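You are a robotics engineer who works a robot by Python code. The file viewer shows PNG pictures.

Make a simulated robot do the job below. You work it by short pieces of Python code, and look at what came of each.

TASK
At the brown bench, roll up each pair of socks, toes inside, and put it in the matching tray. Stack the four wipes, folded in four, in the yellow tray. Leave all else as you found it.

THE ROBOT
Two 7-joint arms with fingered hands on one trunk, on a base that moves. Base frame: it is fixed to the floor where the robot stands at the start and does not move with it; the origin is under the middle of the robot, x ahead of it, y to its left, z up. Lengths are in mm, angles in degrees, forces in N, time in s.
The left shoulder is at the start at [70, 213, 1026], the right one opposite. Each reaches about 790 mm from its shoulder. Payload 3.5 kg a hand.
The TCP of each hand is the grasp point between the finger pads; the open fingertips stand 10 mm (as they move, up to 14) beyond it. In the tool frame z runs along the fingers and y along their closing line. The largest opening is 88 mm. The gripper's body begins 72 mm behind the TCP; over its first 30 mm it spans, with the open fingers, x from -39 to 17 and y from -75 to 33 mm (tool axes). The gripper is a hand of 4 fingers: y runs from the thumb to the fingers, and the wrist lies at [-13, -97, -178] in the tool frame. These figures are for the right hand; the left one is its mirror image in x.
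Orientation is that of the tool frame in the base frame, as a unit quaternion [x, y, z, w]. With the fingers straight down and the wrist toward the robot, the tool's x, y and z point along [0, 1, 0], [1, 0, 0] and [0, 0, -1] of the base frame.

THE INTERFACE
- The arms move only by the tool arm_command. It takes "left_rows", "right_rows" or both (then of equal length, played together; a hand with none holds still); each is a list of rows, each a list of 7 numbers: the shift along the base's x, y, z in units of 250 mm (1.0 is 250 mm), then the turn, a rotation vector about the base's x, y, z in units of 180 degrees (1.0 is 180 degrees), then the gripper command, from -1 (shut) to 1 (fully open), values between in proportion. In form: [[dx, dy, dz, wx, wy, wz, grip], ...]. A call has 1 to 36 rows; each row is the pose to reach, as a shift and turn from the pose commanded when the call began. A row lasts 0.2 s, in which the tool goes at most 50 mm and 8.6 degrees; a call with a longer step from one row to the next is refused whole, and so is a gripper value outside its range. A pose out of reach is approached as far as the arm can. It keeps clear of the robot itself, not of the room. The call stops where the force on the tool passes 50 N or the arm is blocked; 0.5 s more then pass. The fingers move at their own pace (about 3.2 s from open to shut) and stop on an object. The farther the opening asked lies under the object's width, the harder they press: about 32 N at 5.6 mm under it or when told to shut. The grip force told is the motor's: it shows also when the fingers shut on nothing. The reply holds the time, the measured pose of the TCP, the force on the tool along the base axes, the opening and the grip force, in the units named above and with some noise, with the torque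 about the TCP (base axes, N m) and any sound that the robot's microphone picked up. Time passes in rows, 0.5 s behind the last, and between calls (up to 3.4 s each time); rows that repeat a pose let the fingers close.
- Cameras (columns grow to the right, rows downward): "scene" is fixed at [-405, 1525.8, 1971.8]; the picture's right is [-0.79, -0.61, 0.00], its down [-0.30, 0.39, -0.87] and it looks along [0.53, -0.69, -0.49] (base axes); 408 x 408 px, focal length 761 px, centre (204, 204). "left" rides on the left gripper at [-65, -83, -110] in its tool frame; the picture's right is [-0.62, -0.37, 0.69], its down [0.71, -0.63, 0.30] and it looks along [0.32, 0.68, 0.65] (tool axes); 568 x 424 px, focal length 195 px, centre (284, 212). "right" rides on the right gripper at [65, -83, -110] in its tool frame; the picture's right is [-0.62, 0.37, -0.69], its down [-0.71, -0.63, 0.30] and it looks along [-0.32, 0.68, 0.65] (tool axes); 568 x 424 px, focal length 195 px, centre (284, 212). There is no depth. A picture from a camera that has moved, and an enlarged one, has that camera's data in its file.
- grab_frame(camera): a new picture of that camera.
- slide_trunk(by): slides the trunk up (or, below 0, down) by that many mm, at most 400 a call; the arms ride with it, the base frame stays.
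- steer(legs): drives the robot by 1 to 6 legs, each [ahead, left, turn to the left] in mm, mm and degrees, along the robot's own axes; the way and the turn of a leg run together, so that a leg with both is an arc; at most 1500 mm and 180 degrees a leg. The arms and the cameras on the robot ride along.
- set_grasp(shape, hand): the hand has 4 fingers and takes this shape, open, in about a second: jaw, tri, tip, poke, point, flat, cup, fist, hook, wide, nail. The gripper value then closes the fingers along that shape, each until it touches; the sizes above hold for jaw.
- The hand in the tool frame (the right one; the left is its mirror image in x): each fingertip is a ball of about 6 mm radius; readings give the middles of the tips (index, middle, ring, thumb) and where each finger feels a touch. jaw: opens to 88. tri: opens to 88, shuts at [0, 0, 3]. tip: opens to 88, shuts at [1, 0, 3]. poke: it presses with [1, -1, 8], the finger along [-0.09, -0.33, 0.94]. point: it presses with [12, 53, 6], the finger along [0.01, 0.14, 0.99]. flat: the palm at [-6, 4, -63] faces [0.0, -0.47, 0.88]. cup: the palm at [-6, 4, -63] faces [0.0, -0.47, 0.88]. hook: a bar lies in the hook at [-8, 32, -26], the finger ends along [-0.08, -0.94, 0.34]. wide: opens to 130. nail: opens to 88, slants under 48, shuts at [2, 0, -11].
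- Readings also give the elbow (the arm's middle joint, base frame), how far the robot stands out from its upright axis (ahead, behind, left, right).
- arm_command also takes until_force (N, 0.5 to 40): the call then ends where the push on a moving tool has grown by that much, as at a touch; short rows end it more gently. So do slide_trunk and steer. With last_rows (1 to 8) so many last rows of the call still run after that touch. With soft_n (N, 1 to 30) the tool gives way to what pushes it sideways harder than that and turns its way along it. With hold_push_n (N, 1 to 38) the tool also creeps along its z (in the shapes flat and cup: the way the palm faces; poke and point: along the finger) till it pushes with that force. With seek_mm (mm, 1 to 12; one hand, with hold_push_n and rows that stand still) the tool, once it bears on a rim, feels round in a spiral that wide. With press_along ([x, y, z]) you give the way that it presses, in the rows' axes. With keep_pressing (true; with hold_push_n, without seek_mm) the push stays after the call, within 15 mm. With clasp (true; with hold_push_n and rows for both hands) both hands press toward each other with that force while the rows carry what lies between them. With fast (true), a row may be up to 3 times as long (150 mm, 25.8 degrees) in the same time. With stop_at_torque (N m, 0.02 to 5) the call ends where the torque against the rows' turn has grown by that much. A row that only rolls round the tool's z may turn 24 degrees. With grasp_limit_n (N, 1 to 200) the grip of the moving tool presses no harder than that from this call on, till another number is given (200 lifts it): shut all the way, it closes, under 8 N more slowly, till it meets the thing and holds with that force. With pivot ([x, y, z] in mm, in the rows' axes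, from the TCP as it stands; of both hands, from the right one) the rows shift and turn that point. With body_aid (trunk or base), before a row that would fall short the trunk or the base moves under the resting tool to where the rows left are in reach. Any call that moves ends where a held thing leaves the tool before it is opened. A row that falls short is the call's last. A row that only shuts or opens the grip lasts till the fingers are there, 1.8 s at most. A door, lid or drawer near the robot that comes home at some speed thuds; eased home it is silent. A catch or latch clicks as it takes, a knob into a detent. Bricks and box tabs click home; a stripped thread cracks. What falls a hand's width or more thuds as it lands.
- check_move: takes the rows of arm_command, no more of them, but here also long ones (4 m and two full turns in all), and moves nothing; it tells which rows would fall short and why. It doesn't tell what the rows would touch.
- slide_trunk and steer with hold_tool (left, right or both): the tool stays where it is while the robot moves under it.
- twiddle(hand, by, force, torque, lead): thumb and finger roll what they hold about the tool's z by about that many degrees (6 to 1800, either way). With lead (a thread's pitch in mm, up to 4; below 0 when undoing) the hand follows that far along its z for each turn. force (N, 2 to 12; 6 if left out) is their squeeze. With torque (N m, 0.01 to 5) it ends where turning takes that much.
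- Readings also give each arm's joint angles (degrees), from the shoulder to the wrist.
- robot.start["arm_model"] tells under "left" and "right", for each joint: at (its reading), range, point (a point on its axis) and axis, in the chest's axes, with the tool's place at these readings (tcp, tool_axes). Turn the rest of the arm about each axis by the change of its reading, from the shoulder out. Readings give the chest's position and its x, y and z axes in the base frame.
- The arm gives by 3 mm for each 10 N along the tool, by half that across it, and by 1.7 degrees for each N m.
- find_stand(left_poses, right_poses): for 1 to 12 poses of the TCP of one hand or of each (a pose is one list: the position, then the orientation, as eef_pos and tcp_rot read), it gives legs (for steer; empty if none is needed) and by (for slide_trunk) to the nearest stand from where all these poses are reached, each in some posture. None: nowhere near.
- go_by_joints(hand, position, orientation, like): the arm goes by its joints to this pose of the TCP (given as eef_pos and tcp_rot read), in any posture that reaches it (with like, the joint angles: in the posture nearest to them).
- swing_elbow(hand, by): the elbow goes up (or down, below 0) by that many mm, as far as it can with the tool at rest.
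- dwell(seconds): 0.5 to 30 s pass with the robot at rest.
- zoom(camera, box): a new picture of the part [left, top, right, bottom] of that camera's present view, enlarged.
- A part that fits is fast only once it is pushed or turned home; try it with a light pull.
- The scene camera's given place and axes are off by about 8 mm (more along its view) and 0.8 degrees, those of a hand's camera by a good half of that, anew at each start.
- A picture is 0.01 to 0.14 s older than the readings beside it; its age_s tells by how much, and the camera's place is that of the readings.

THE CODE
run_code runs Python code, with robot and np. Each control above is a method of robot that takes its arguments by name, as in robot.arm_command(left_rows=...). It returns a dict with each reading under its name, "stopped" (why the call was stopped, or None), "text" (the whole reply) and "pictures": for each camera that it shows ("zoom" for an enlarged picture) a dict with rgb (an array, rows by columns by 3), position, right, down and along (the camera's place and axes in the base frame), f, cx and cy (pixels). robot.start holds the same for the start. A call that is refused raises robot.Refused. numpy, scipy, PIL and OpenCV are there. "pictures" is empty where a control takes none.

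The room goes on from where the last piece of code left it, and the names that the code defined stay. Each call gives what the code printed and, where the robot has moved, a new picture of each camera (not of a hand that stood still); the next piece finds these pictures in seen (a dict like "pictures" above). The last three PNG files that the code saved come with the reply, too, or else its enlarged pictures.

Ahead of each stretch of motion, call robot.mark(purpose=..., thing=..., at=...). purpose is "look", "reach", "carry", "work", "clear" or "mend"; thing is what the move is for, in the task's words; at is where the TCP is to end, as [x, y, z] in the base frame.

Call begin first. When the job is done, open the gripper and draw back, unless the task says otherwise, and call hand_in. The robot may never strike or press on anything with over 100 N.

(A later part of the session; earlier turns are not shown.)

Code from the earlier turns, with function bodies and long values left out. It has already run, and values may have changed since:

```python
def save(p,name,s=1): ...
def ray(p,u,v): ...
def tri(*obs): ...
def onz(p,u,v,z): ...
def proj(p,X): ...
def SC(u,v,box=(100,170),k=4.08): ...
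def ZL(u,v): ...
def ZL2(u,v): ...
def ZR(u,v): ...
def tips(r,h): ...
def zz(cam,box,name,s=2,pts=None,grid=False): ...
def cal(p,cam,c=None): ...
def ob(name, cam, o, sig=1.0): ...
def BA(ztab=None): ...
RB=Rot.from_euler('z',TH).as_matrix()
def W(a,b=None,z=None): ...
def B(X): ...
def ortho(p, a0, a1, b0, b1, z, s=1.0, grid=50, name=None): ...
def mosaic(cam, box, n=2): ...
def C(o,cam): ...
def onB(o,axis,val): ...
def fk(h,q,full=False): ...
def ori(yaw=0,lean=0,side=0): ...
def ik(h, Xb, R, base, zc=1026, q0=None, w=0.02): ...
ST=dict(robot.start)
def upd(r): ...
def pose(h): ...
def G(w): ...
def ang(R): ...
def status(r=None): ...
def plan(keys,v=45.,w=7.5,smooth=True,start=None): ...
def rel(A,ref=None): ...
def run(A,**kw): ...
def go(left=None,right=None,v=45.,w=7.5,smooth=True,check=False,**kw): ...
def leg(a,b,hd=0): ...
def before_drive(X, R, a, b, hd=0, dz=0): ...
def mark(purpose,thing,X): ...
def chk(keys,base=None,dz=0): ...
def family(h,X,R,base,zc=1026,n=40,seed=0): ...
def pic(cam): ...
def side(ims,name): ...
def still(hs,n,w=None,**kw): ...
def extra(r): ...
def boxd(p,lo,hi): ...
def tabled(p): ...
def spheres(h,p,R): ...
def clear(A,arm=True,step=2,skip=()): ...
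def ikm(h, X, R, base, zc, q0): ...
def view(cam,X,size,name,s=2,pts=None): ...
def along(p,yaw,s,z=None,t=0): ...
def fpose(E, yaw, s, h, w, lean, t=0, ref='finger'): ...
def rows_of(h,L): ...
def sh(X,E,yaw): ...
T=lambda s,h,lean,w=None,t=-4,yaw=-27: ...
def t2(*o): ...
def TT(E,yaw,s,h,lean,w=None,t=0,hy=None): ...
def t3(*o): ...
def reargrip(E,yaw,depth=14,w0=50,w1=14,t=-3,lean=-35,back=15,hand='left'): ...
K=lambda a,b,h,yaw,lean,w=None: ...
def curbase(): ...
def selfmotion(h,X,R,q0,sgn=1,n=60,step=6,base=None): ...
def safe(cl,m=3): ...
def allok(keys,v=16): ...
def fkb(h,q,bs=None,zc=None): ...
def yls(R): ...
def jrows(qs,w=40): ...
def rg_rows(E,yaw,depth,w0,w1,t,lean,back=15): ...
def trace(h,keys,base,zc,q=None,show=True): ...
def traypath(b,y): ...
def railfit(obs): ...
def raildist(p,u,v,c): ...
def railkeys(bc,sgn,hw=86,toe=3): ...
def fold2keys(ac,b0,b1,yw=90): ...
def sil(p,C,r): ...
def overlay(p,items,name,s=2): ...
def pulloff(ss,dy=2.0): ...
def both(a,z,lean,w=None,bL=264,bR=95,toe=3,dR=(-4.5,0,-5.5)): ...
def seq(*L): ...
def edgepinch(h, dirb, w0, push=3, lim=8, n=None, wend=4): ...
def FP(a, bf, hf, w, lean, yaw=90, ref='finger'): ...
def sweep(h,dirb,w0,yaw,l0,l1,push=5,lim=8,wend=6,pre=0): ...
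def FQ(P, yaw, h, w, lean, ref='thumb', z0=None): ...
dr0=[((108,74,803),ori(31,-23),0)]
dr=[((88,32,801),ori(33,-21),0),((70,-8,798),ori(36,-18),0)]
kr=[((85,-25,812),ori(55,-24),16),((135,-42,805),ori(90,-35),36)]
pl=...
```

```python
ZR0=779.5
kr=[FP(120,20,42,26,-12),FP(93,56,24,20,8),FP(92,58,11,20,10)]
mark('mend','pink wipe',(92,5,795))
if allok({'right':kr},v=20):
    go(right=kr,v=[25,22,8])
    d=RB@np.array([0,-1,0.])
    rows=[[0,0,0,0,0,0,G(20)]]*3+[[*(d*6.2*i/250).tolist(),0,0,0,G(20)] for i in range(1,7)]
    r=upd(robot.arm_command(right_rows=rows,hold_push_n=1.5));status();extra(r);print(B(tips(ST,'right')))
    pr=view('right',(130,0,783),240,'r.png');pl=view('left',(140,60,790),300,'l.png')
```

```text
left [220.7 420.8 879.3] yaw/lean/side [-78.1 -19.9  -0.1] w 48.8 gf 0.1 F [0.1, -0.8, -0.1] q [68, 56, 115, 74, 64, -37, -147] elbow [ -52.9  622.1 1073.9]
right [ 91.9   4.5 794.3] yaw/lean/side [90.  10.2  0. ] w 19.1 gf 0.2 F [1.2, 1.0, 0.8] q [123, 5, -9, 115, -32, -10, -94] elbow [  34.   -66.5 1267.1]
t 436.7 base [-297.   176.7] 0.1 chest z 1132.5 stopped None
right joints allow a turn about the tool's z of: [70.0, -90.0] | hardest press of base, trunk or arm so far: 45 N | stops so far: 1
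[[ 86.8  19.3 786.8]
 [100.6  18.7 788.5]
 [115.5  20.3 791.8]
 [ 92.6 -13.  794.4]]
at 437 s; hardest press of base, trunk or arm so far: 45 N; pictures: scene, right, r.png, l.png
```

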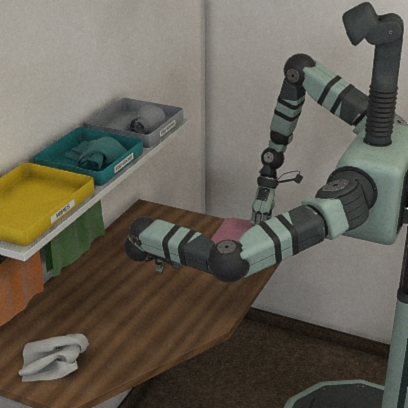

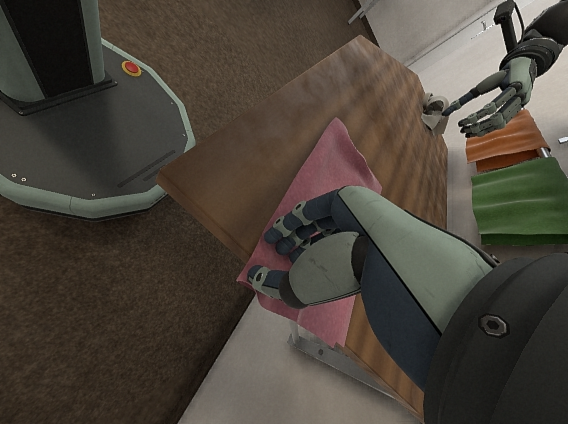

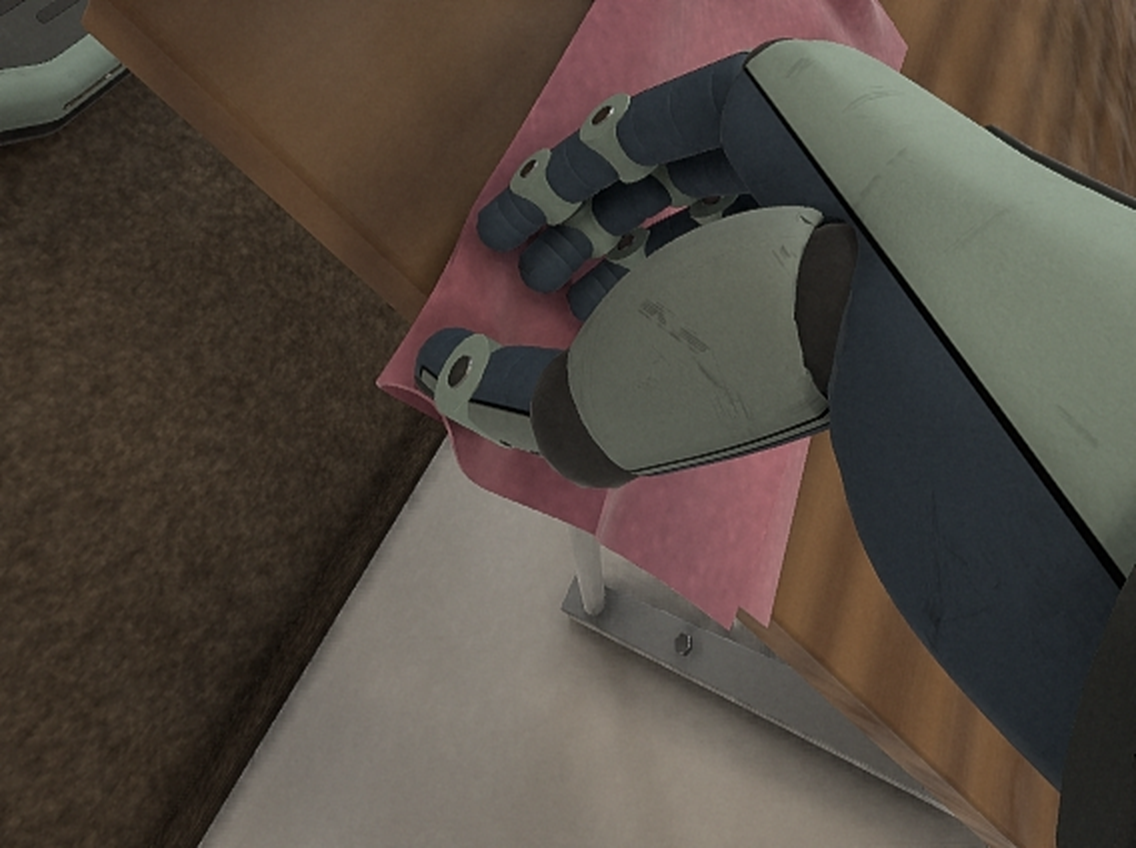

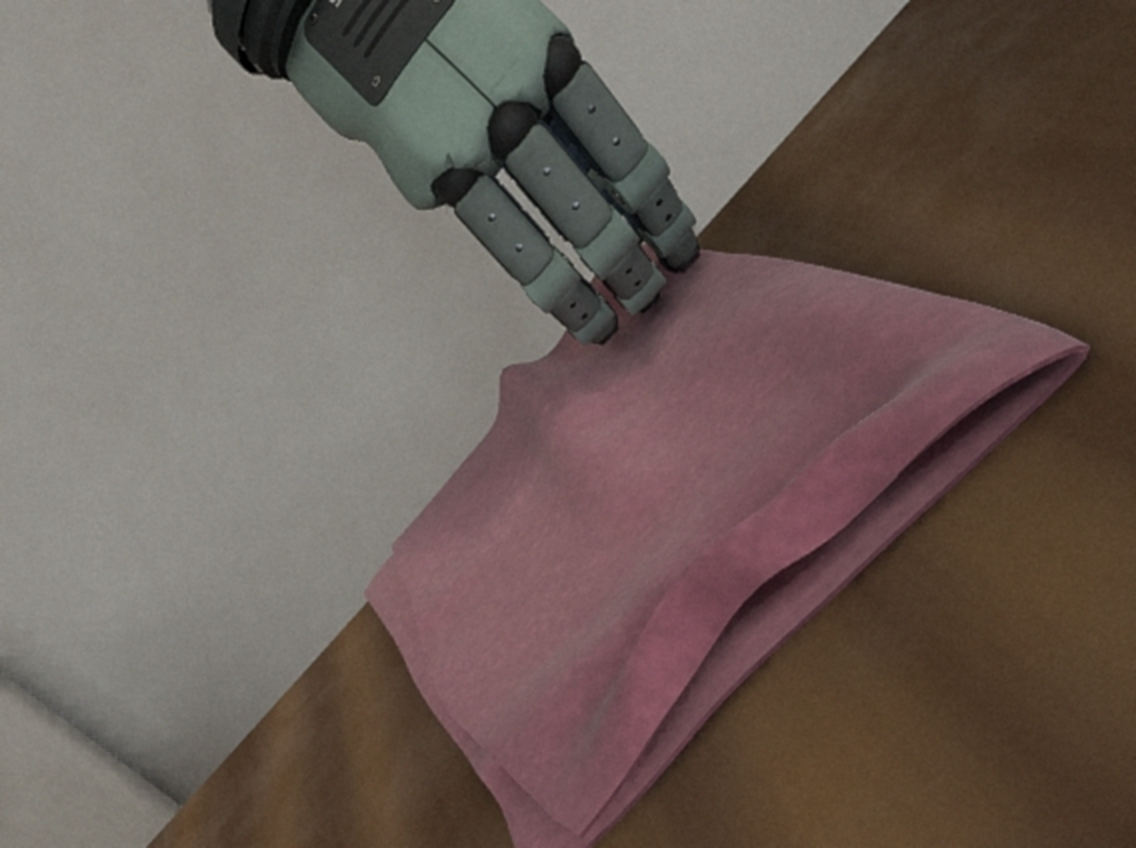

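```python
side([ortho(pic('left'),40,260,-60,260,784,2,25),ortho(pic('right'),40,260,-60,260,783,2,25)],'o.png')
print('arch',t3((pr,598,535),(pl,503,370)),'top corner',t3((pr,731,629),(pl,392,548)),'bottom corner',t3((pr,768,626),(pl,366,596)),onB((pr,378/2,382/2),2,786))
kr=[FP(100,14,26,24,4),FP(125,-8,34,36,-16),((140,-40,800),ori(97,-35),40)]
if allok({'right':kr},v=20):
    mark('reach','pink wipe',kr[-1][0])
    go(right=kr,v=[12,20,20]);status()
    pr=view('right',(140,-10,783),200,'r.png');pl=view('left',(140,20,790),260,'l.png')
```

```text
arch (array([142.9, -16.7, 793.7]), [1.7, 1.7]) top corner (array([208.8,  -9.5, 781.8]), [1.9, 1.9]) bottom corner (array([226.2,  -1.5, 779.4]), [1.8, 1.8]) [ 82.8 -20.1 786. ]
left [220.7 420.1 879.9] yaw/lean/side [-78.1 -20.    0. ] w 48.8 gf 0.0 F [0.2, -0.6, -0.2] q [68, 56, 115, 74, 64, -37, -147] elbow [ -52.9  622.1 1073.9]
right [140.3 -40.5 799.4] yaw/lean/side [ 97.1 -34.9   0.1] w 38.9 gf 0.0 F [-0.3, 0.5, 1.1] q [82, 44, 28, 62, -66, -64, -82] elbow [ -13.1 -231.1 1075.1]
t 439.4 base [-297.   176.6] 0.1 chest z 1132.7 stopped None
at 439 s; hardest press of base, trunk or arm so far: 45 N; pictures: scene, right, o.png, r.png, l.png
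```

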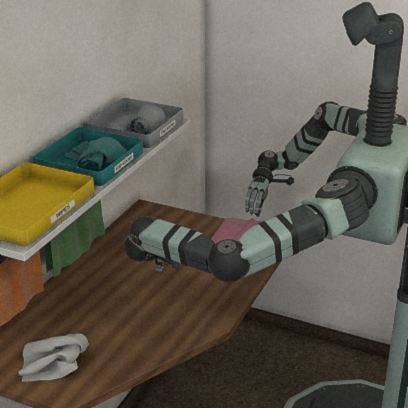

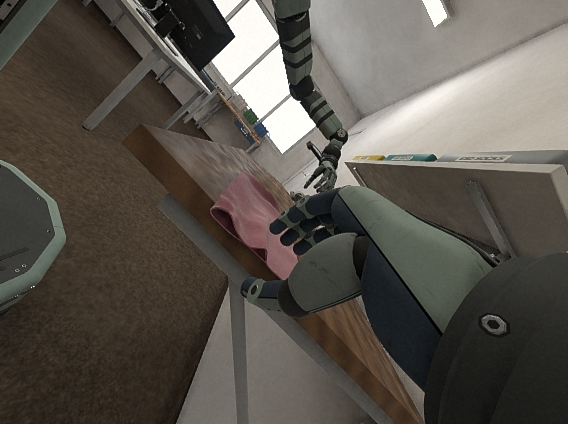

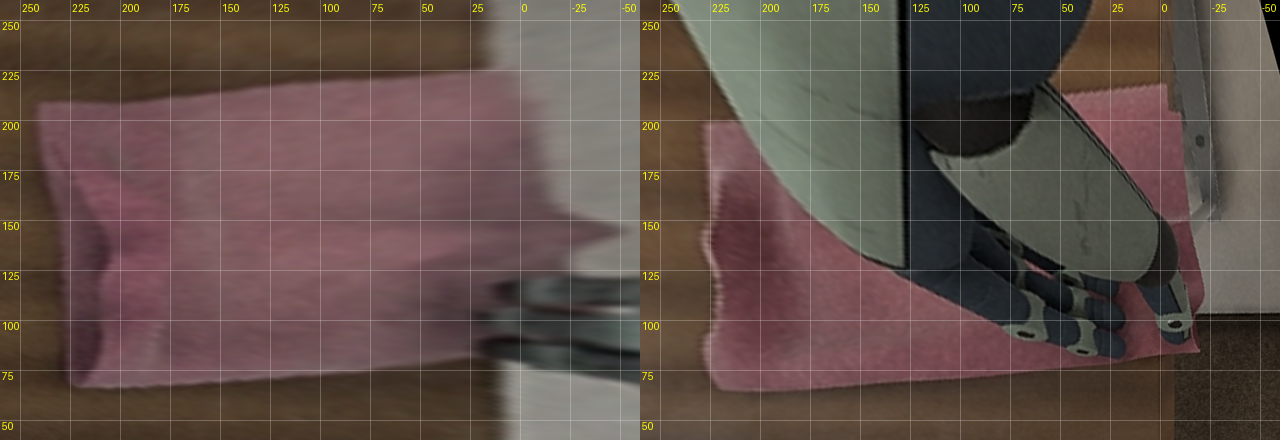

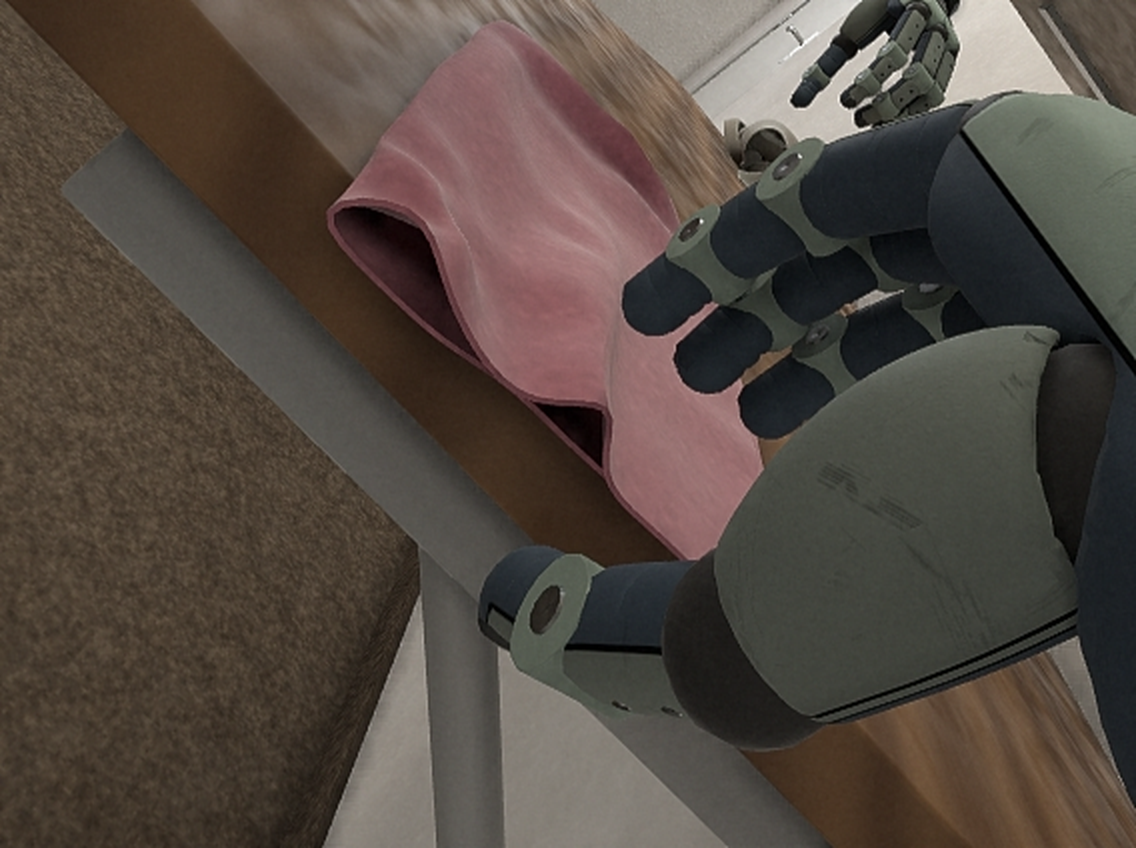

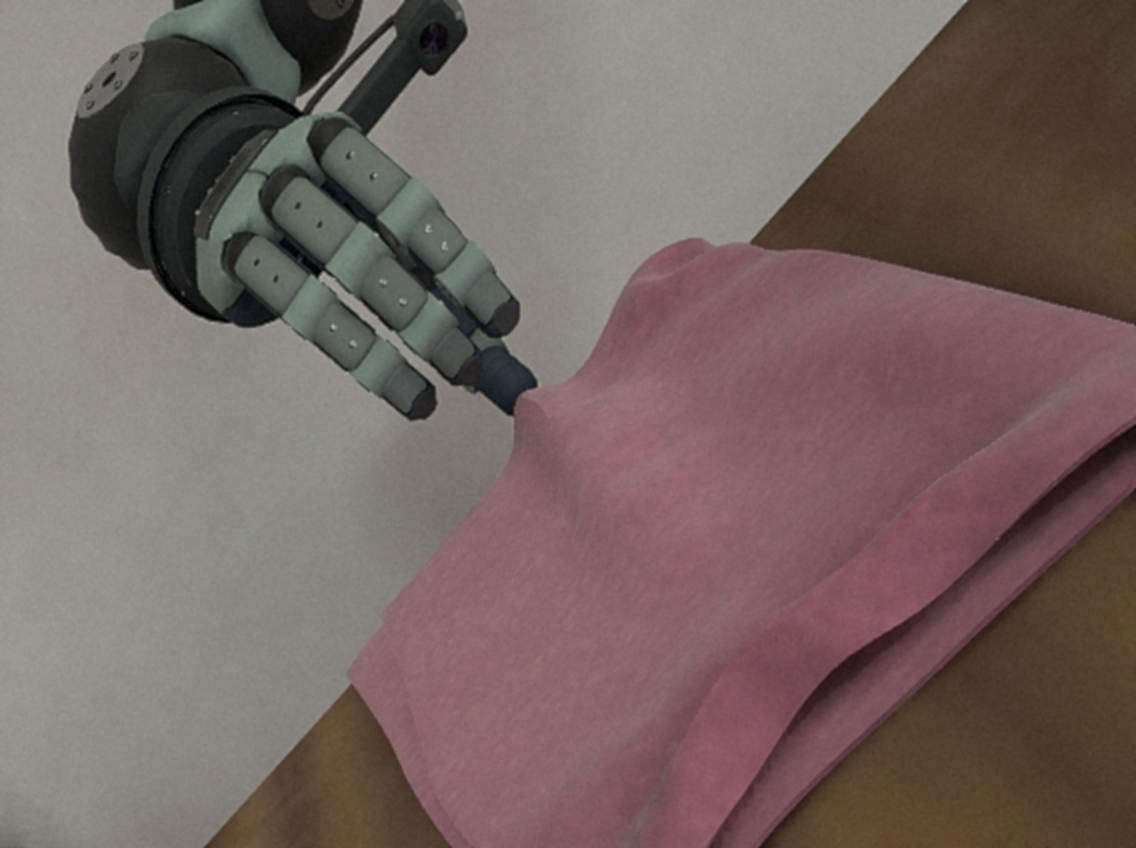

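```python
def TH(a,b,z,w,lean,yaw): return FQ((a,b),yaw,z,w,lean,'thumb',z0=0)
yw=95
L=[TH(147,-50,778,42,-38,96),TH(150,-36,770,44,-40,yw),TH(151,-22,768,44,-40,yw),TH(150,-11,769,42,-40,yw),TH(150,-10,776,38,-40,yw),TH(150,-10,783,33,-40,yw),TH(150,-8,788,28,-40,yw),TH(149.5,-2,788.5,23,-40,yw),TH(149,3,788.5,18,-40,yw),TH(149,6,788.5,13,-40,yw)]
L+=[(L[-1][0],L[-1][1],0)]*2
print(chk({'right':L}),clear(rows_of('right',L)))
mark('reach','pink wipe',L[-1][0])
r=run(rows_of('right',L),grasp_limit_n=10,until_force=10);status();print(B(tips(ST,'right')))
pr=view('right',(148,5,790),200,'r.png');pl=view('left',(148,20,790),260,'l.png')
```

```text
every row is in reach {'right': {}}
left [220.7 420.3 879.9] yaw/lean/side [-78.1 -20.    0. ] w 48.8 gf 0.0 F [0.2, -0.7, -0.2] q [68, 56, 115, 74, 64, -37, -147] elbow [ -52.9  622.1 1073.9]
right [148.1  14.7 798.7] yaw/lean/side [ 94.9 -39.9   0.1] w 0.0 gf 9.7 F [-0.2, 0.4, 1.4] q [80, 40, 30, 65, -64, -56, -83] elbow [  -1.9 -214.2 1066. ]
t 444.6 base [-297.   176.7] 0.1 chest z 1132.7 stopped None
[[143.8  18.  797.7]
 [156.6  20.7 797.2]
 [170.8  16.2 797.3]
 [149.2  10.  790.9]]
at 445 s; hardest press of base, trunk or arm so far: 45 N; pictures: scene, right, r.png, l.png
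```

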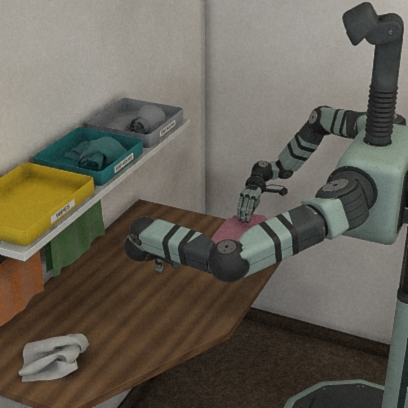

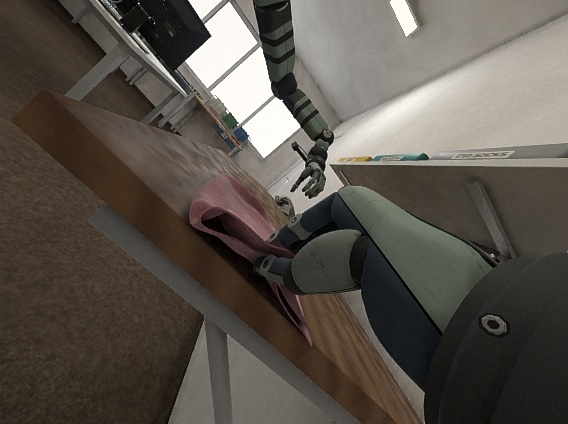

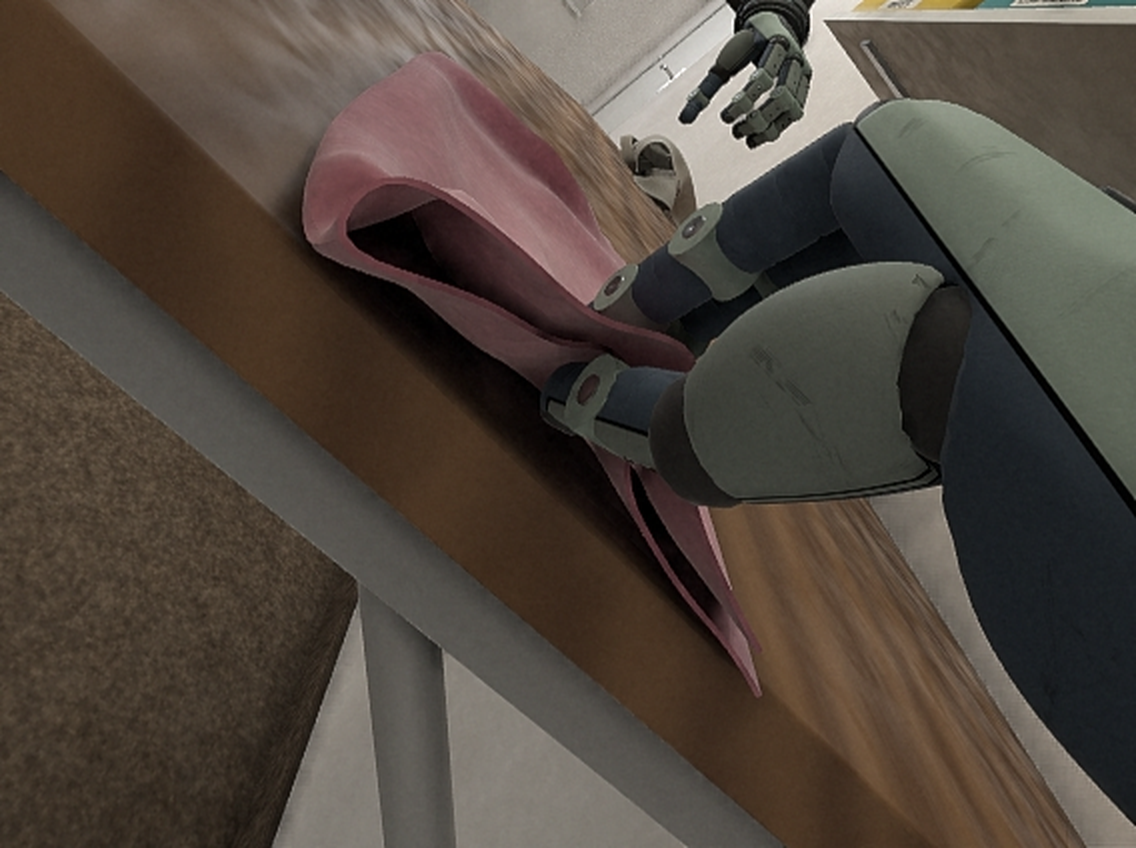

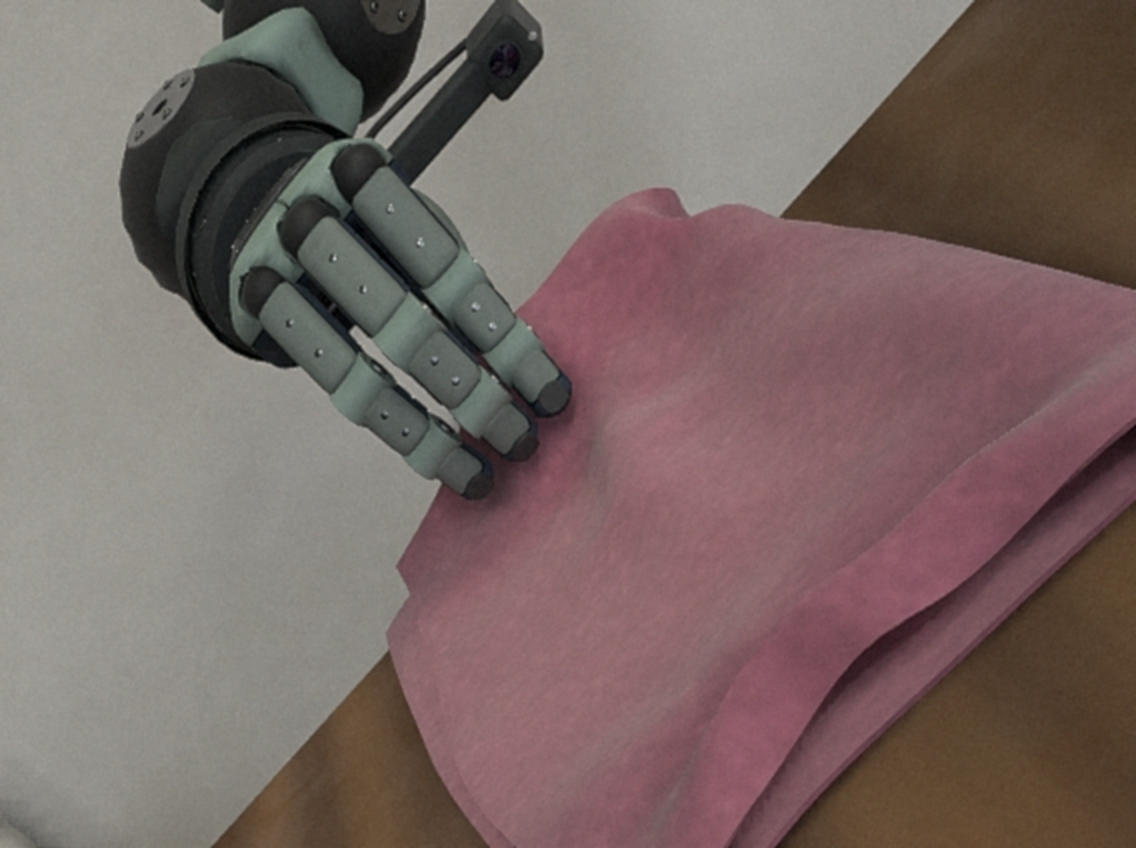

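```python
print(ST['trunk travel'] if 'trunk travel' in ST else [(k,ST[k]) for k in ST if 'trunk' in k])
p=pic('right');print('table foot',onB((p,62,112),2,0))
def ufold(b0,zf,sg=1,ac=424,L=222,yaw=90):
    # sg=+1: right hand, lays toward +b and comes back
    P=[(-8,L+62,-48),(0,L+8,-46),(32,L-22,-42),(72,L-60,-38),(112,L-98,-35),(116,L-112,-35),(92,97,-35),(60,72,-35),(33,42,-32),(19,22,-28),(-8,24,-28)]
    return [((ac,b0+sg*x,zf+h),ori(sg*yaw,l)) for x,h,l in P]
lift=[((152,35,880),ori(92,-40)),((160,45,1040),ori(80,-42)),((170,20,1250),ori(70,-46)),((170,20,1410),ori(62,-48))]
o=trace('right',lift,*curbase());q=o[-1][0]
for st in [(-200,560,30),(-200,620,30),(-170,640,20)]:
    print(st);trace('right',ufold(620,1120),st,1132,q)
```

```text
[('trunk travel left (down, up)', [-695.0, 145.0]), ('hardest press of base, trunk or arm so far', '45 N')]
table foot [-1080.1  1546.4     0. ]
[152  35 880] [101.  42.  18.  86. -58. -47. -86.] 0.0 margin 26.0 (129, 'table', 'palm') elbow [   2. -225. 1150.]
[ 160   45 1040] [137.  46.   7. 108. -48. -35. -77.] 0.0 margin 33.0 (132, 'shelf', 'knuckle') elbow [ -65. -247. 1264.]
[ 170   20 1250] [166.  50.  11. 103. -39. -38. -49.] 0.0 margin 4.0 (177, 'sidewall', 'elbow') elbow [-153. -258. 1316.]
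[ 170   20 1410] [167.  50.  40.  86. -11. -45. -40.] 0.0 margin 3.0 (185, 'sidewall', 'elbow') elbow [-159. -250. 1327.]
(-200, 560, 30)
[ 424  612 1404] [139.  44.  57.  43. -12. -70. -46.] 0.0 margin 31.0 (43, 'wall', 'j6') elbow [ 201.  331. 1296.]
[ 424  620 1350] [141.  49.  50.  58. -13. -63. -50.] 0.0 margin 29.0 (43, 'wall', 'j6') elbow [ 198.  302. 1284.]
[ 424  652 1320] [140.  46.  47.  61. -13. -59. -52.] 0.0 margin 30.0 (43, 'wall', 'j6') elbow [ 200.  316. 1289.]
[ 424  692 1282] [138.  42.  45.  63. -12. -54. -53.] 0.0 margin 32.0 (43, 'wall', 'j6') elbow [ 206.  338. 1292.]
[ 424  732 1244] [134.  38.  44.  64. -12. -50. -55.] 0.0 margin 36.0 (43, 'wall', 'j6') elbow [ 214.  363. 1289.]
[ 424  736 1230] [133.  38.  44.  65. -12. -48. -56.] 0.0 margin 37.0 (43, 'wall', 'j6') elbow [ 216.  363. 1286.]
[ 424  712 1217] [135.  42.  42.  70. -12. -48. -58.] 0.0 margin 35.0 (43, 'wall', 'j6') elbow [ 214.  341. 1282.]
[ 424  680 1192] [137.  48.  38.  75. -13. -47. -62.] 0.0 margin 33.0 (43, 'wall', 'j6') elbow [ 209.  313. 1273.]
[ 424  653 1162] [140.  50.  33.  79. -12. -48. -66.] 0.0 margin 30.0 (26, 'trays', 'cam') elbow [ 204.  297. 1270.]
[ 424  639 1142] [142.  50.  29.  80. -10. -49. -68.] 0.0 margin 28.0 (15, 'trays', 'cam') elbow [ 200.  295. 1274.]
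[ 424  612 1144] [145.  53.  26.  81.  -9. -52. -70.] 0.0 margin 25.0 (17, 'trays', 'cam') elbow [ 193.  279. 1272.]
(-200, 620, 30)
[ 424  612 1404] [142.  49.  57.  42. -11. -77. -48.] 0.0 margin 28.0 (43, 'wall', 'j6') elbow [ 195.  365. 1290.]
[ 424  620 1350] [145.  55.  48.  57. -12. -69. -52.] 0.0 margin 25.0 (43, 'wall', 'j6') elbow [ 188.  334. 1276.]
[ 424  652 1320] [145.  53.  44.  62. -11. -65. -54.] 0.0 margin 25.0 (43, 'wall', 'j6') elbow [ 189.  342. 1281.]
[ 424  692 1282] [144.  49.  41.  66. -11. -59. -56.] 0.0 margin 26.0 (43, 'wall', 'j6') elbow [ 194.  358. 1286.]
[ 424  732 1244] [140.  46.  40.  69. -11. -53. -58.] 0.0 margin 30.0 (43, 'wall', 'j6') elbow [ 203.  378. 1287.]
[ 424  736 1230] [139.  46.  40.  71. -11. -52. -59.] 0.0 margin 31.0 (43, 'wall', 'j6') elbow [ 205.  377. 1284.]
[ 424  712 1217] [141.  50.  37.  74. -11. -52. -61.] 0.0 margin 29.0 (43, 'wall', 'j6') elbow [ 200.  358. 1278.]
[ 424  680 1192] [144.  55.  33.  78. -11. -53. -65.] 0.0 margin 26.0 (43, 'wall', 'j6') elbow [ 193.  334. 1267.]
[ 424  653 1162] [147.  57.  27.  80.  -9. -54. -70.] 0.0 margin 23.0 (26, 'trays', 'cam') elbow [ 187.  320. 1263.]
[ 424  639 1142] [149.  56.  23.  81.  -7. -55. -73.] 0.0 margin 21.0 (15, 'trays', 'cam') elbow [ 184.  319. 1267.]
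[ 424  612 1144] [153.  59.  19.  81.  -6. -59. -74.] 0.0 margin 17.0 (17, 'trays', 'cam') elbow [ 175.  306. 1264.]
(-170, 640, 20)
[ 424  612 1404] [134.  42.  67.  43. -12. -76. -46.] 0.0 margin 36.0 (43, 'wall', 'j6') elbow [ 196.  359. 1291.]
[ 424  620 1350] [136.  48.  60.  58. -14. -68. -50.] 0.0 margin 34.0 (43, 'wall', 'j6') elbow [ 190.  329. 1277.]
[ 424  652 1320] [136.  46.  55.  62. -13. -64. -52.] 0.0 margin 34.0 (43, 'wall', 'j6') elbow [ 191.  338. 1283.]
[ 424  692 1282] [136.  42.  51.  67. -12. -58. -55.] 0.0 margin 34.0 (43, 'wall', 'j6') elbow [ 196.  354. 1288.]
[ 424  732 1244] [133.  38.  50.  69. -12. -53. -57.] 0.0 margin 37.0 (43, 'wall', 'j6') elbow [ 205.  376. 1289.]
[ 424  736 1230] [133.  38.  49.  71. -12. -51. -58.] 0.0 margin 37.0 (43, 'wall', 'j6') elbow [ 207.  375. 1285.]
[ 424  712 1217] [134.  42.  47.  74. -13. -51. -60.] 0.0 margin 36.0 (43, 'wall', 'j6') elbow [ 202.  356. 1280.]
[ 424  680 1192] [135.  47.  43.  78. -13. -52. -63.] 0.0 margin 35.0 (43, 'wall', 'j6') elbow [ 195.  331. 1270.]
[ 424  653 1162] [137.  49.  38.  81. -12. -53. -67.] 0.0 margin 33.0 (26, 'trays', 'cam') elbow [ 189.  318. 1267.]
[ 424  639 1142] [139.  49.  34.  81. -11. -54. -70.] 0.0 margin 31.0 (15, 'trays', 'cam') elbow [ 186.  317. 1272.]
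[ 424  612 1144] [141.  52.  31.  81. -10. -57. -71.] 0.0 margin 29.0 (17, 'trays', 'cam') elbow [ 177.  304. 1270.]
at 445 s; hardest press of base, trunk or arm so far: 45 N; pictures: none, as the robot has not moved
```

```python
lift=[((150,22,830),ori(94,-40)),((156,48,920),ori(90,-41)),((175,55,1050),ori(80,-44)),((200,45,1250),ori(68,-47)),((215,40,1410),ori(60,-48))]
print(chk({'right':lift}))
if allok({'right':lift[:3]},v=25):
    mark('carry','pink wipe',(424,620,1350))
    go(right=lift[:3],v=[14,25,30]);status()
    pl=view('left',(175,60,930),420,'l.png');pr=view('right',(175,60,950),400,'r.png');pz=view('scene',(175,60,930),420,'z.png')
```

```text
every row is in reach
left [220.4 420.4 880. ] yaw/lean/side [-78.1 -20.    0. ] w 48.8 gf 0.1 F [0.0, -0.5, -0.2] q [68, 56, 115, 74, 64, -37, -146] elbow [ -52.9  622.1 1073.9]
right [ 175.1   55.3 1050.5] yaw/lean/side [ 80.  -44.4  -0.2] w 0.0 gf 10.0 F [-0.2, 1.3, 1.3] q [134, 46, 12, 105, -50, -34, -74] elbow [ -59.5 -243.8 1257. ]
t 447.4 base [-297.   176.7] 0.1 chest z 1131.0 stopped None
at 450 s; hardest press of base, trunk or arm so far: 45 N; pictures: scene, right, l.png, r.png, z.png
```

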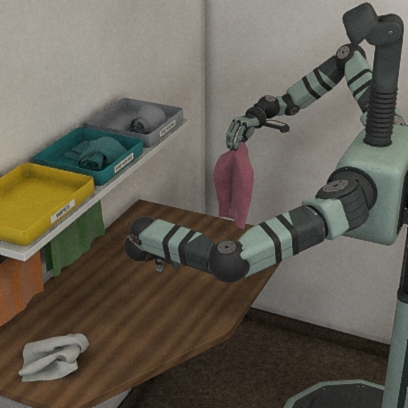

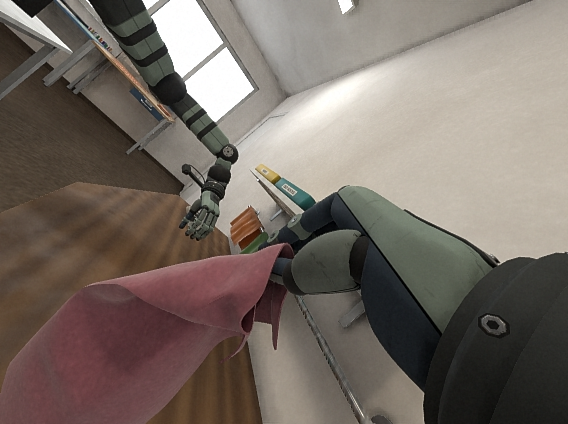

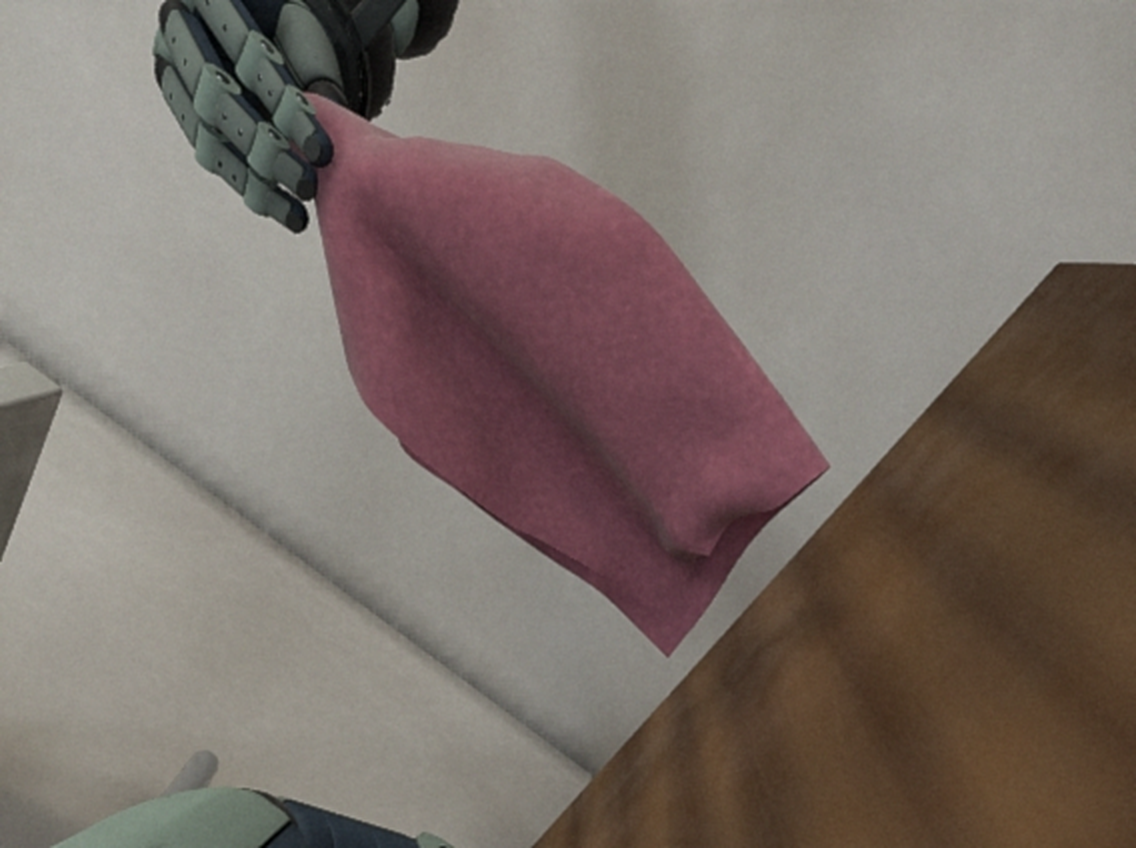

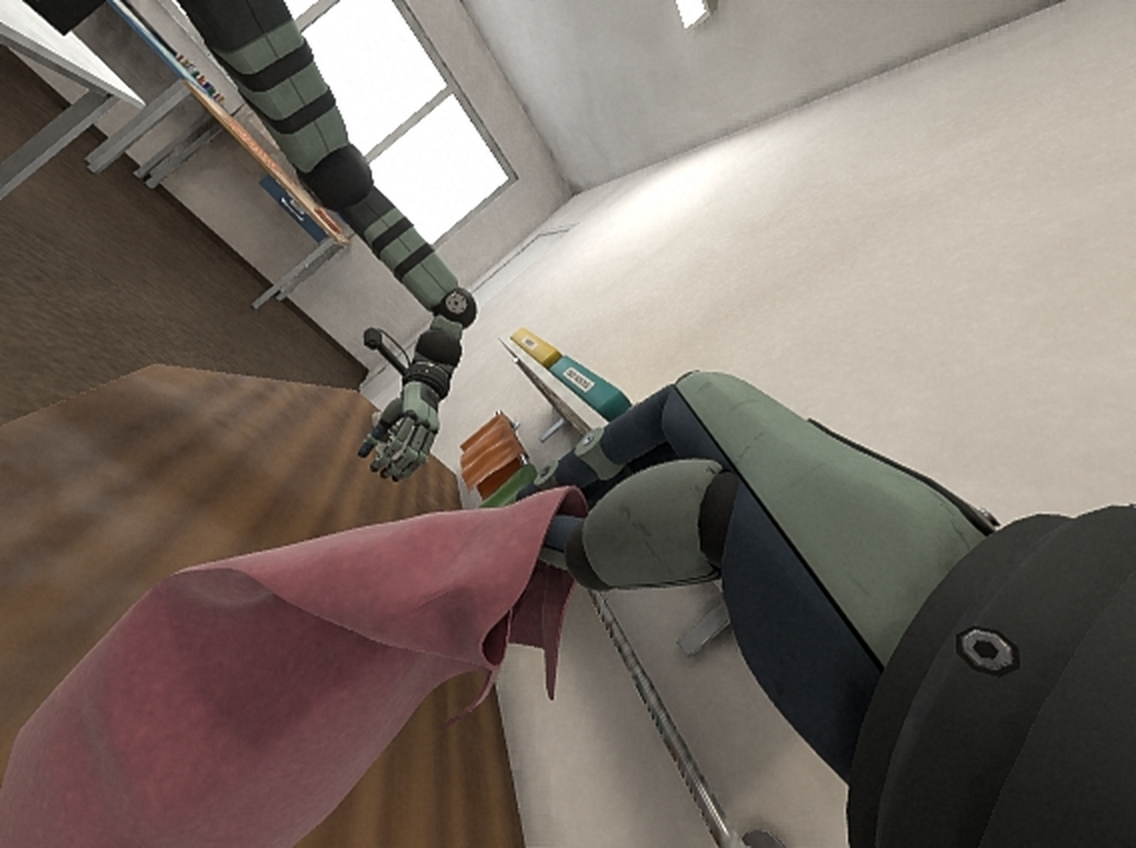

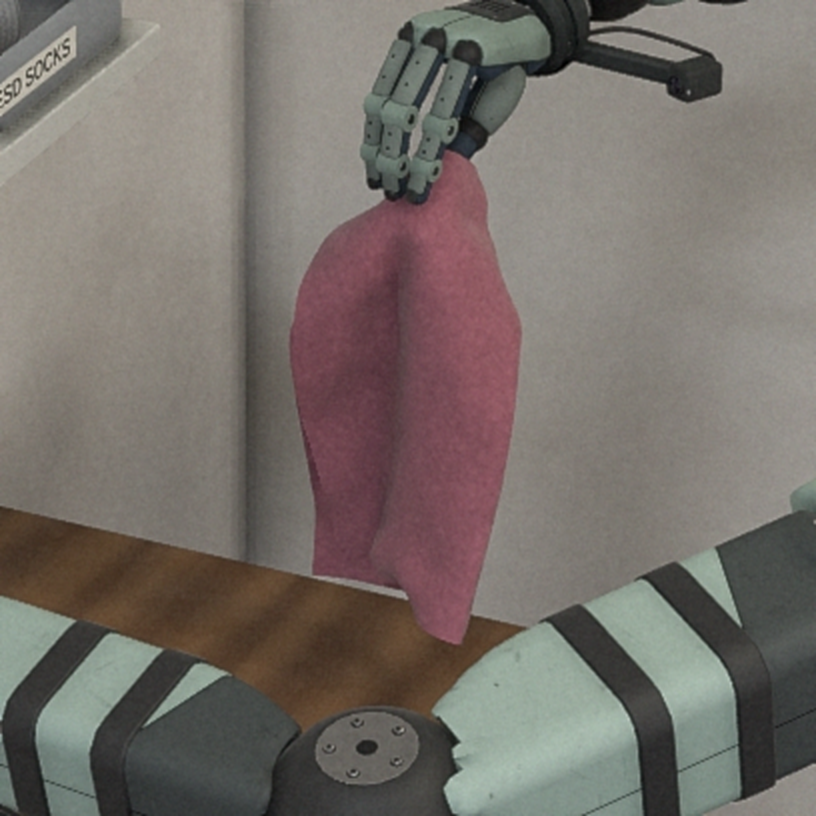

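```python
def pair(a,bc,z,lean,w=None,S=104,toe=24,dz=0):
    return {'left':((a,bc+S/2,z),ori(-toe,lean),w),'right':((a,bc-S/2,z+dz),ori(toe,lean),w)}
print(chk({'right':[((200,150,1050),ori(45,-38)),((215,235,1045),ori(10,-30))]}))
lay=[((215,240,1015),ori(4,-26)),((185,240,975),ori(2,-24)),((110,240,900),ori(0,-22)),((40,240,840),ori(0,-25)),((-5,240,805),ori(0,-30))]
for ba in(-450,-480):
    print(ba)
    q=trace('right',[((215,235,1045),ori(10,-30))]+lay,(ba,240,0),1131)[-1][0]
    G2=seq(pair(-50,240,800,-40),pair(5,240,790,-40),pair(60,240,900,-40),pair(120,240,1100,-42),pair(150,240,1400,-45))
    trace('right',G2['right'],(ba,240,0),1131,q);trace('left',G2['left'],(ba,240,0),1131,np.array([100,40,50,110,10,30,-70]))
T2=seq(pair(365,680,1400,-45),pair(375,680,1350,-45),pair(495,680,1235,-38),pair(440,680,1200,-30),pair(392,680,1142,-20),pair(372,680,1165,-8))
for ba in(-200,-240):
    print('tray',ba);trace('right',T2['right'],(ba,680,0),1131,np.array([140,30,50,80,10,0,-40]))
```

```text
every row is in reach
-450
[ 215  235 1045] [132.  -1.  36.  89.  26.  23.  -7.] 0.0 margin 22.0 (92, 'shelf', 'knuckle') elbow [-147.   51. 1313.]
[ 215  240 1015] [128.  -6.  38.  83.  35.  19.  -1.] 0.0 margin 17.0 (91, 'shelf', 'knuckle') elbow [-137.   75. 1294.]
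[185 240 975] [126.  -7.  39.  89.  40.  24.   6.] 0.0 margin 16.0 (129, 'shelf', 'knuckle') elbow [-133.   82. 1286.]
[110 240 900] [121. -12.  40. 102.  52.  35.  24.] 0.0 margin 11.0 (157, 'table', 'knuckle') elbow [-126.  107. 1261.]
[ 40 240 840] [108. -20.  42. 109.  77.  47.  51.] 0.0 margin 3.0 (96, 'table', 'knuckle') elbow [-116.  146. 1197.]
[ -5 240 805] [101. -20.  40. 111.  81.  55.  57.] 26.9 margin 3.0 (63, 'table', 'knuckle') elbow [-110.  146. 1163.]
[-50. 188. 800.] [ 85.   7.  36. 125.  66. 111.  19.] 0.0 margin 4.0 (80, 'table', 'knuckle') elbow [ -88.    7. 1082.]
[  5. 188. 790.] [ 91.  -6.  24. 114.  68. 101.  40.] 0.0 margin 14.0 (43, 'table', 'knuckle') elbow [ -87.   72. 1111.]
[ 60. 188. 900.] [112. -20.  18. 121.  81.  87.  72.] 6.6 margin 3.0 (143, 'table', 'palm') elbow [-116.  136. 1210.]
[ 120.  188. 1100.] [138. -20.  20. 126.  81.  82.  80.] 61.0 margin 3.0 (199, 'shelf', 'knuckle') elbow [-176.  137. 1316.]
[ 150.  188. 1400.] [167.  11.  29.  80.   5. -11. -17.] 0.0 margin 3.0 (329, 'trays', 'knuckle') elbow [-290.  -17. 1410.]
[-50. 292. 800.] [  43.   39.   60.  124.  -78.   33. -158.] 0.1 margin 6.0 (80, 'table', 'knuckle') elbow [-222.  619.  943.]
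[  5. 292. 790.] [  50.   39.   63.  115.  -65.   36. -141.] 0.0 margin 19.0 (43, 'table', 'knuckle') elbow [-201.  620.  964.]
[ 60. 292. 900.] [  67.   46.   72.  124.  -39.   49. -124.] 0.0 margin 20.0 (143, 'table', 'palm') elbow [-176.  647. 1038.]
[ 120.  292. 1100.] [101.  46.  92. 120.  33.  44. -61.] 0.1 margin 24.0 (199, 'shelf', 'knuckle') elbow [-159.  646. 1178.]
[ 150.  292. 1400.] [132.  26. 102.  72.  58.  11. -62.] 0.0 margin 26.0 (329, 'trays', 'knuckle') elbow [-179.  556. 1324.]
-480
[ 215  235 1045] [128.  -2.  35.  79.  24.  19. -12.] 0.0 margin 21.0 (92, 'shelf', 'knuckle') elbow [-164.   53. 1294.]
[ 215  240 1015] [124.  -7.  37.  74.  33.  16.  -6.] 0.0 margin 16.0 (91, 'shelf', 'knuckle') elbow [-156.   78. 1275.]
[185 240 975] [123.  -7.  38.  81.  37.  21.  -0.] 0.0 margin 16.0 (129, 'shelf', 'knuckle') elbow [-153.   82. 1270.]
[110 240 900] [119. -10.  40.  95.  48.  33.  16.] 0.0 margin 13.0 (157, 'table', 'knuckle') elbow [-148.   97. 1251.]
[ 40 240 840] [110. -18.  39. 104.  66.  46.  40.] 0.0 margin 5.0 (96, 'table', 'knuckle') elbow [-144.  136. 1204.]
[ -5 240 805] [ 99. -20.  39. 105.  81.  56.  54.] 14.1 margin 3.0 (63, 'table', 'knuckle') elbow [-139.  145. 1153.]
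[-50. 188. 800.] [ 88.   3.  33. 120.  71. 106.  30.] 0.0 margin 9.0 (80, 'table', 'knuckle') elbow [-115.   29. 1099.]
[  5. 188. 790.] [ 94. -17.  14. 109.  66.  93.  52.] 0.0 margin 6.0 (43, 'table', 'knuckle') elbow [-128.  120. 1122.]
[ 60. 188. 900.] [109. -20.  15. 115.  81.  87.  73.] 20.0 margin 3.0 (143, 'table', 'palm') elbow [-142.  135. 1197.]
[ 120.  188. 1100.] [133. -20.  17. 119.  81.  83.  80.] 72.1 margin 3.0 (199, 'shelf', 'knuckle') elbow [-192.  136. 1300.]
[ 150.  188. 1400.] [164.   3.  15.  72.  -9. -13.  -6.] 0.0 margin 6.0 (329, 'trays', 'knuckle') elbow [-302.   21. 1408.]
[-50. 292. 800.] [  50.   38.   58.  120.  -74.   36. -149.] 0.1 margin 10.0 (80, 'table', 'knuckle') elbow [-229.  617.  963.]
[  5. 292. 790.] [  56.   38.   61.  110.  -59.   37. -132.] 0.0 margin 25.0 (43, 'table', 'knuckle') elbow [-213.  615.  980.]
[ 60. 292. 900.] [  72.   45.   71.  118.  -31.   47. -113.] 0.0 margin 26.0 (143, 'table', 'palm') elbow [-195.  642. 1054.]
[ 120.  292. 1100.] [101.  44.  90. 113.  28.  40. -66.] 0.0 margin 31.0 (199, 'shelf', 'knuckle') elbow [-182.  638. 1175.]
[ 150.  292. 1400.] [132.  22.  99.  63.  53.   7. -66.] 0.0 margin 31.0 (329, 'trays', 'knuckle') elbow [-202.  539. 1325.]
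tray -200
[ 365.  628. 1400.] [162.  24.  55.  86.  30.  -5. -31.] 0.0 margin 8.0 (166, 'wall', 'knuckle') elbow [ -30.  367. 1392.]
[ 375.  628. 1350.] [159.  27.  53.  95.  27.   3. -31.] 0.0 margin 11.0 (156, 'wall', 'knuckle') elbow [ -18.  352. 1381.]
[ 495.  628. 1235.] [138.  18.  48.  75.  16.   0. -39.] 0.0 margin 32.0 (30, 'wall', 'knuckle') elbow [  77.  394. 1331.]
[ 440.  628. 1200.] [144.  21.  48.  89.  23.   0. -34.] 0.0 margin 26.0 (72, 'trays', 'cam') elbow [  52.  380. 1348.]
[ 392.  628. 1142.] [146.  22.  47.  99.  28.  -1. -30.] 0.0 margin 24.0 (18, 'trays', 'knuckle') elbow [  44.  377. 1354.]
[ 372.  628. 1165.] [149.  16.  47.  89.  35. -21. -30.] 0.0 margin 21.0 (42, 'trays', 'knuckle') elbow [  36.  406. 1370.]
tray -240
[ 365.  628. 1400.] [157.  21.  53.  77.  26.  -8. -34.] 0.0 margin 13.0 (166, 'wall', 'knuckle') elbow [ -43.  384. 1386.]
[ 375.  628. 1350.] [154.  24.  52.  85.  23.   0. -34.] 0.0 margin 16.0 (156, 'wall', 'knuckle') elbow [ -33.  370. 1376.]
[ 495.  628. 1235.] [131.  13.  47.  60.  14.  -7. -41.] 0.0 margin 36.0 (30, 'wall', 'knuckle') elbow [  62.  421. 1310.]
[ 440.  628. 1200.] [138.  17.  47.  76.  21.  -4. -37.] 0.0 margin 32.0 (72, 'trays', 'cam') elbow [  36.  400. 1333.]
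[ 392.  628. 1142.] [141.  19.  46.  88.  26.  -5. -33.] 0.0 margin 29.0 (18, 'trays', 'knuckle') elbow [  27.  393. 1340.]
[ 372.  628. 1165.] [144.  12.  45.  77.  33. -25. -33.] 0.0 margin 26.0 (42, 'trays', 'knuckle') elbow [  19.  426. 1356.]
at 451 s; hardest press of base, trunk or arm so far: 45 N; pictures: scene
```

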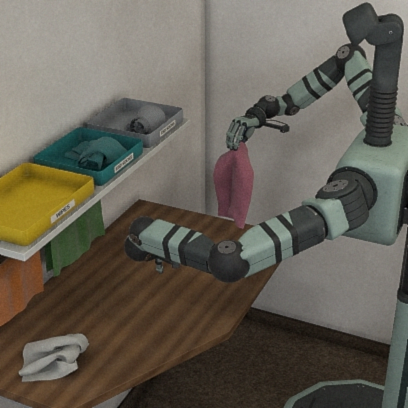

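```python
k=[((200,150,1052),ori(45,-28)),((218,232,1045),ori(8,-8))]
if allok({'right':k},v=35):
    mark('mend','pink wipe',(-5,235,805))
    go(right=k,v=35);status()
    pl=view('left',(215,232,930),420,'l.png');pr=view('right',(215,232,980),300,'r.png');pz=view('scene',(215,232,930),420,'z.png')
```

```text
left [220.5 420.8 879.6] yaw/lean/side [-78.1 -19.9  -0.1] w 48.8 gf 0.2 F [0.3, -0.8, -0.3] q [68, 56, 115, 74, 64, -37, -146] elbow [ -51.9  621.7 1074. ]
right [ 218.5  231.3 1045.6] yaw/lean/side [ 7.8 -7.8  0.2] w 0.0 gf 9.5 F [0.7, 1.0, 0.1] q [152, -12, 43, 102, 32, -6, 15] elbow [ -77.8   43.3 1373.9]
t 454.2 base [-297.   176.7] 0.1 chest z 1131.3 stopped None
at 456 s; hardest press of base, trunk or arm so far: 45 N; pictures: scene, right, l.png, r.png, z.png
```

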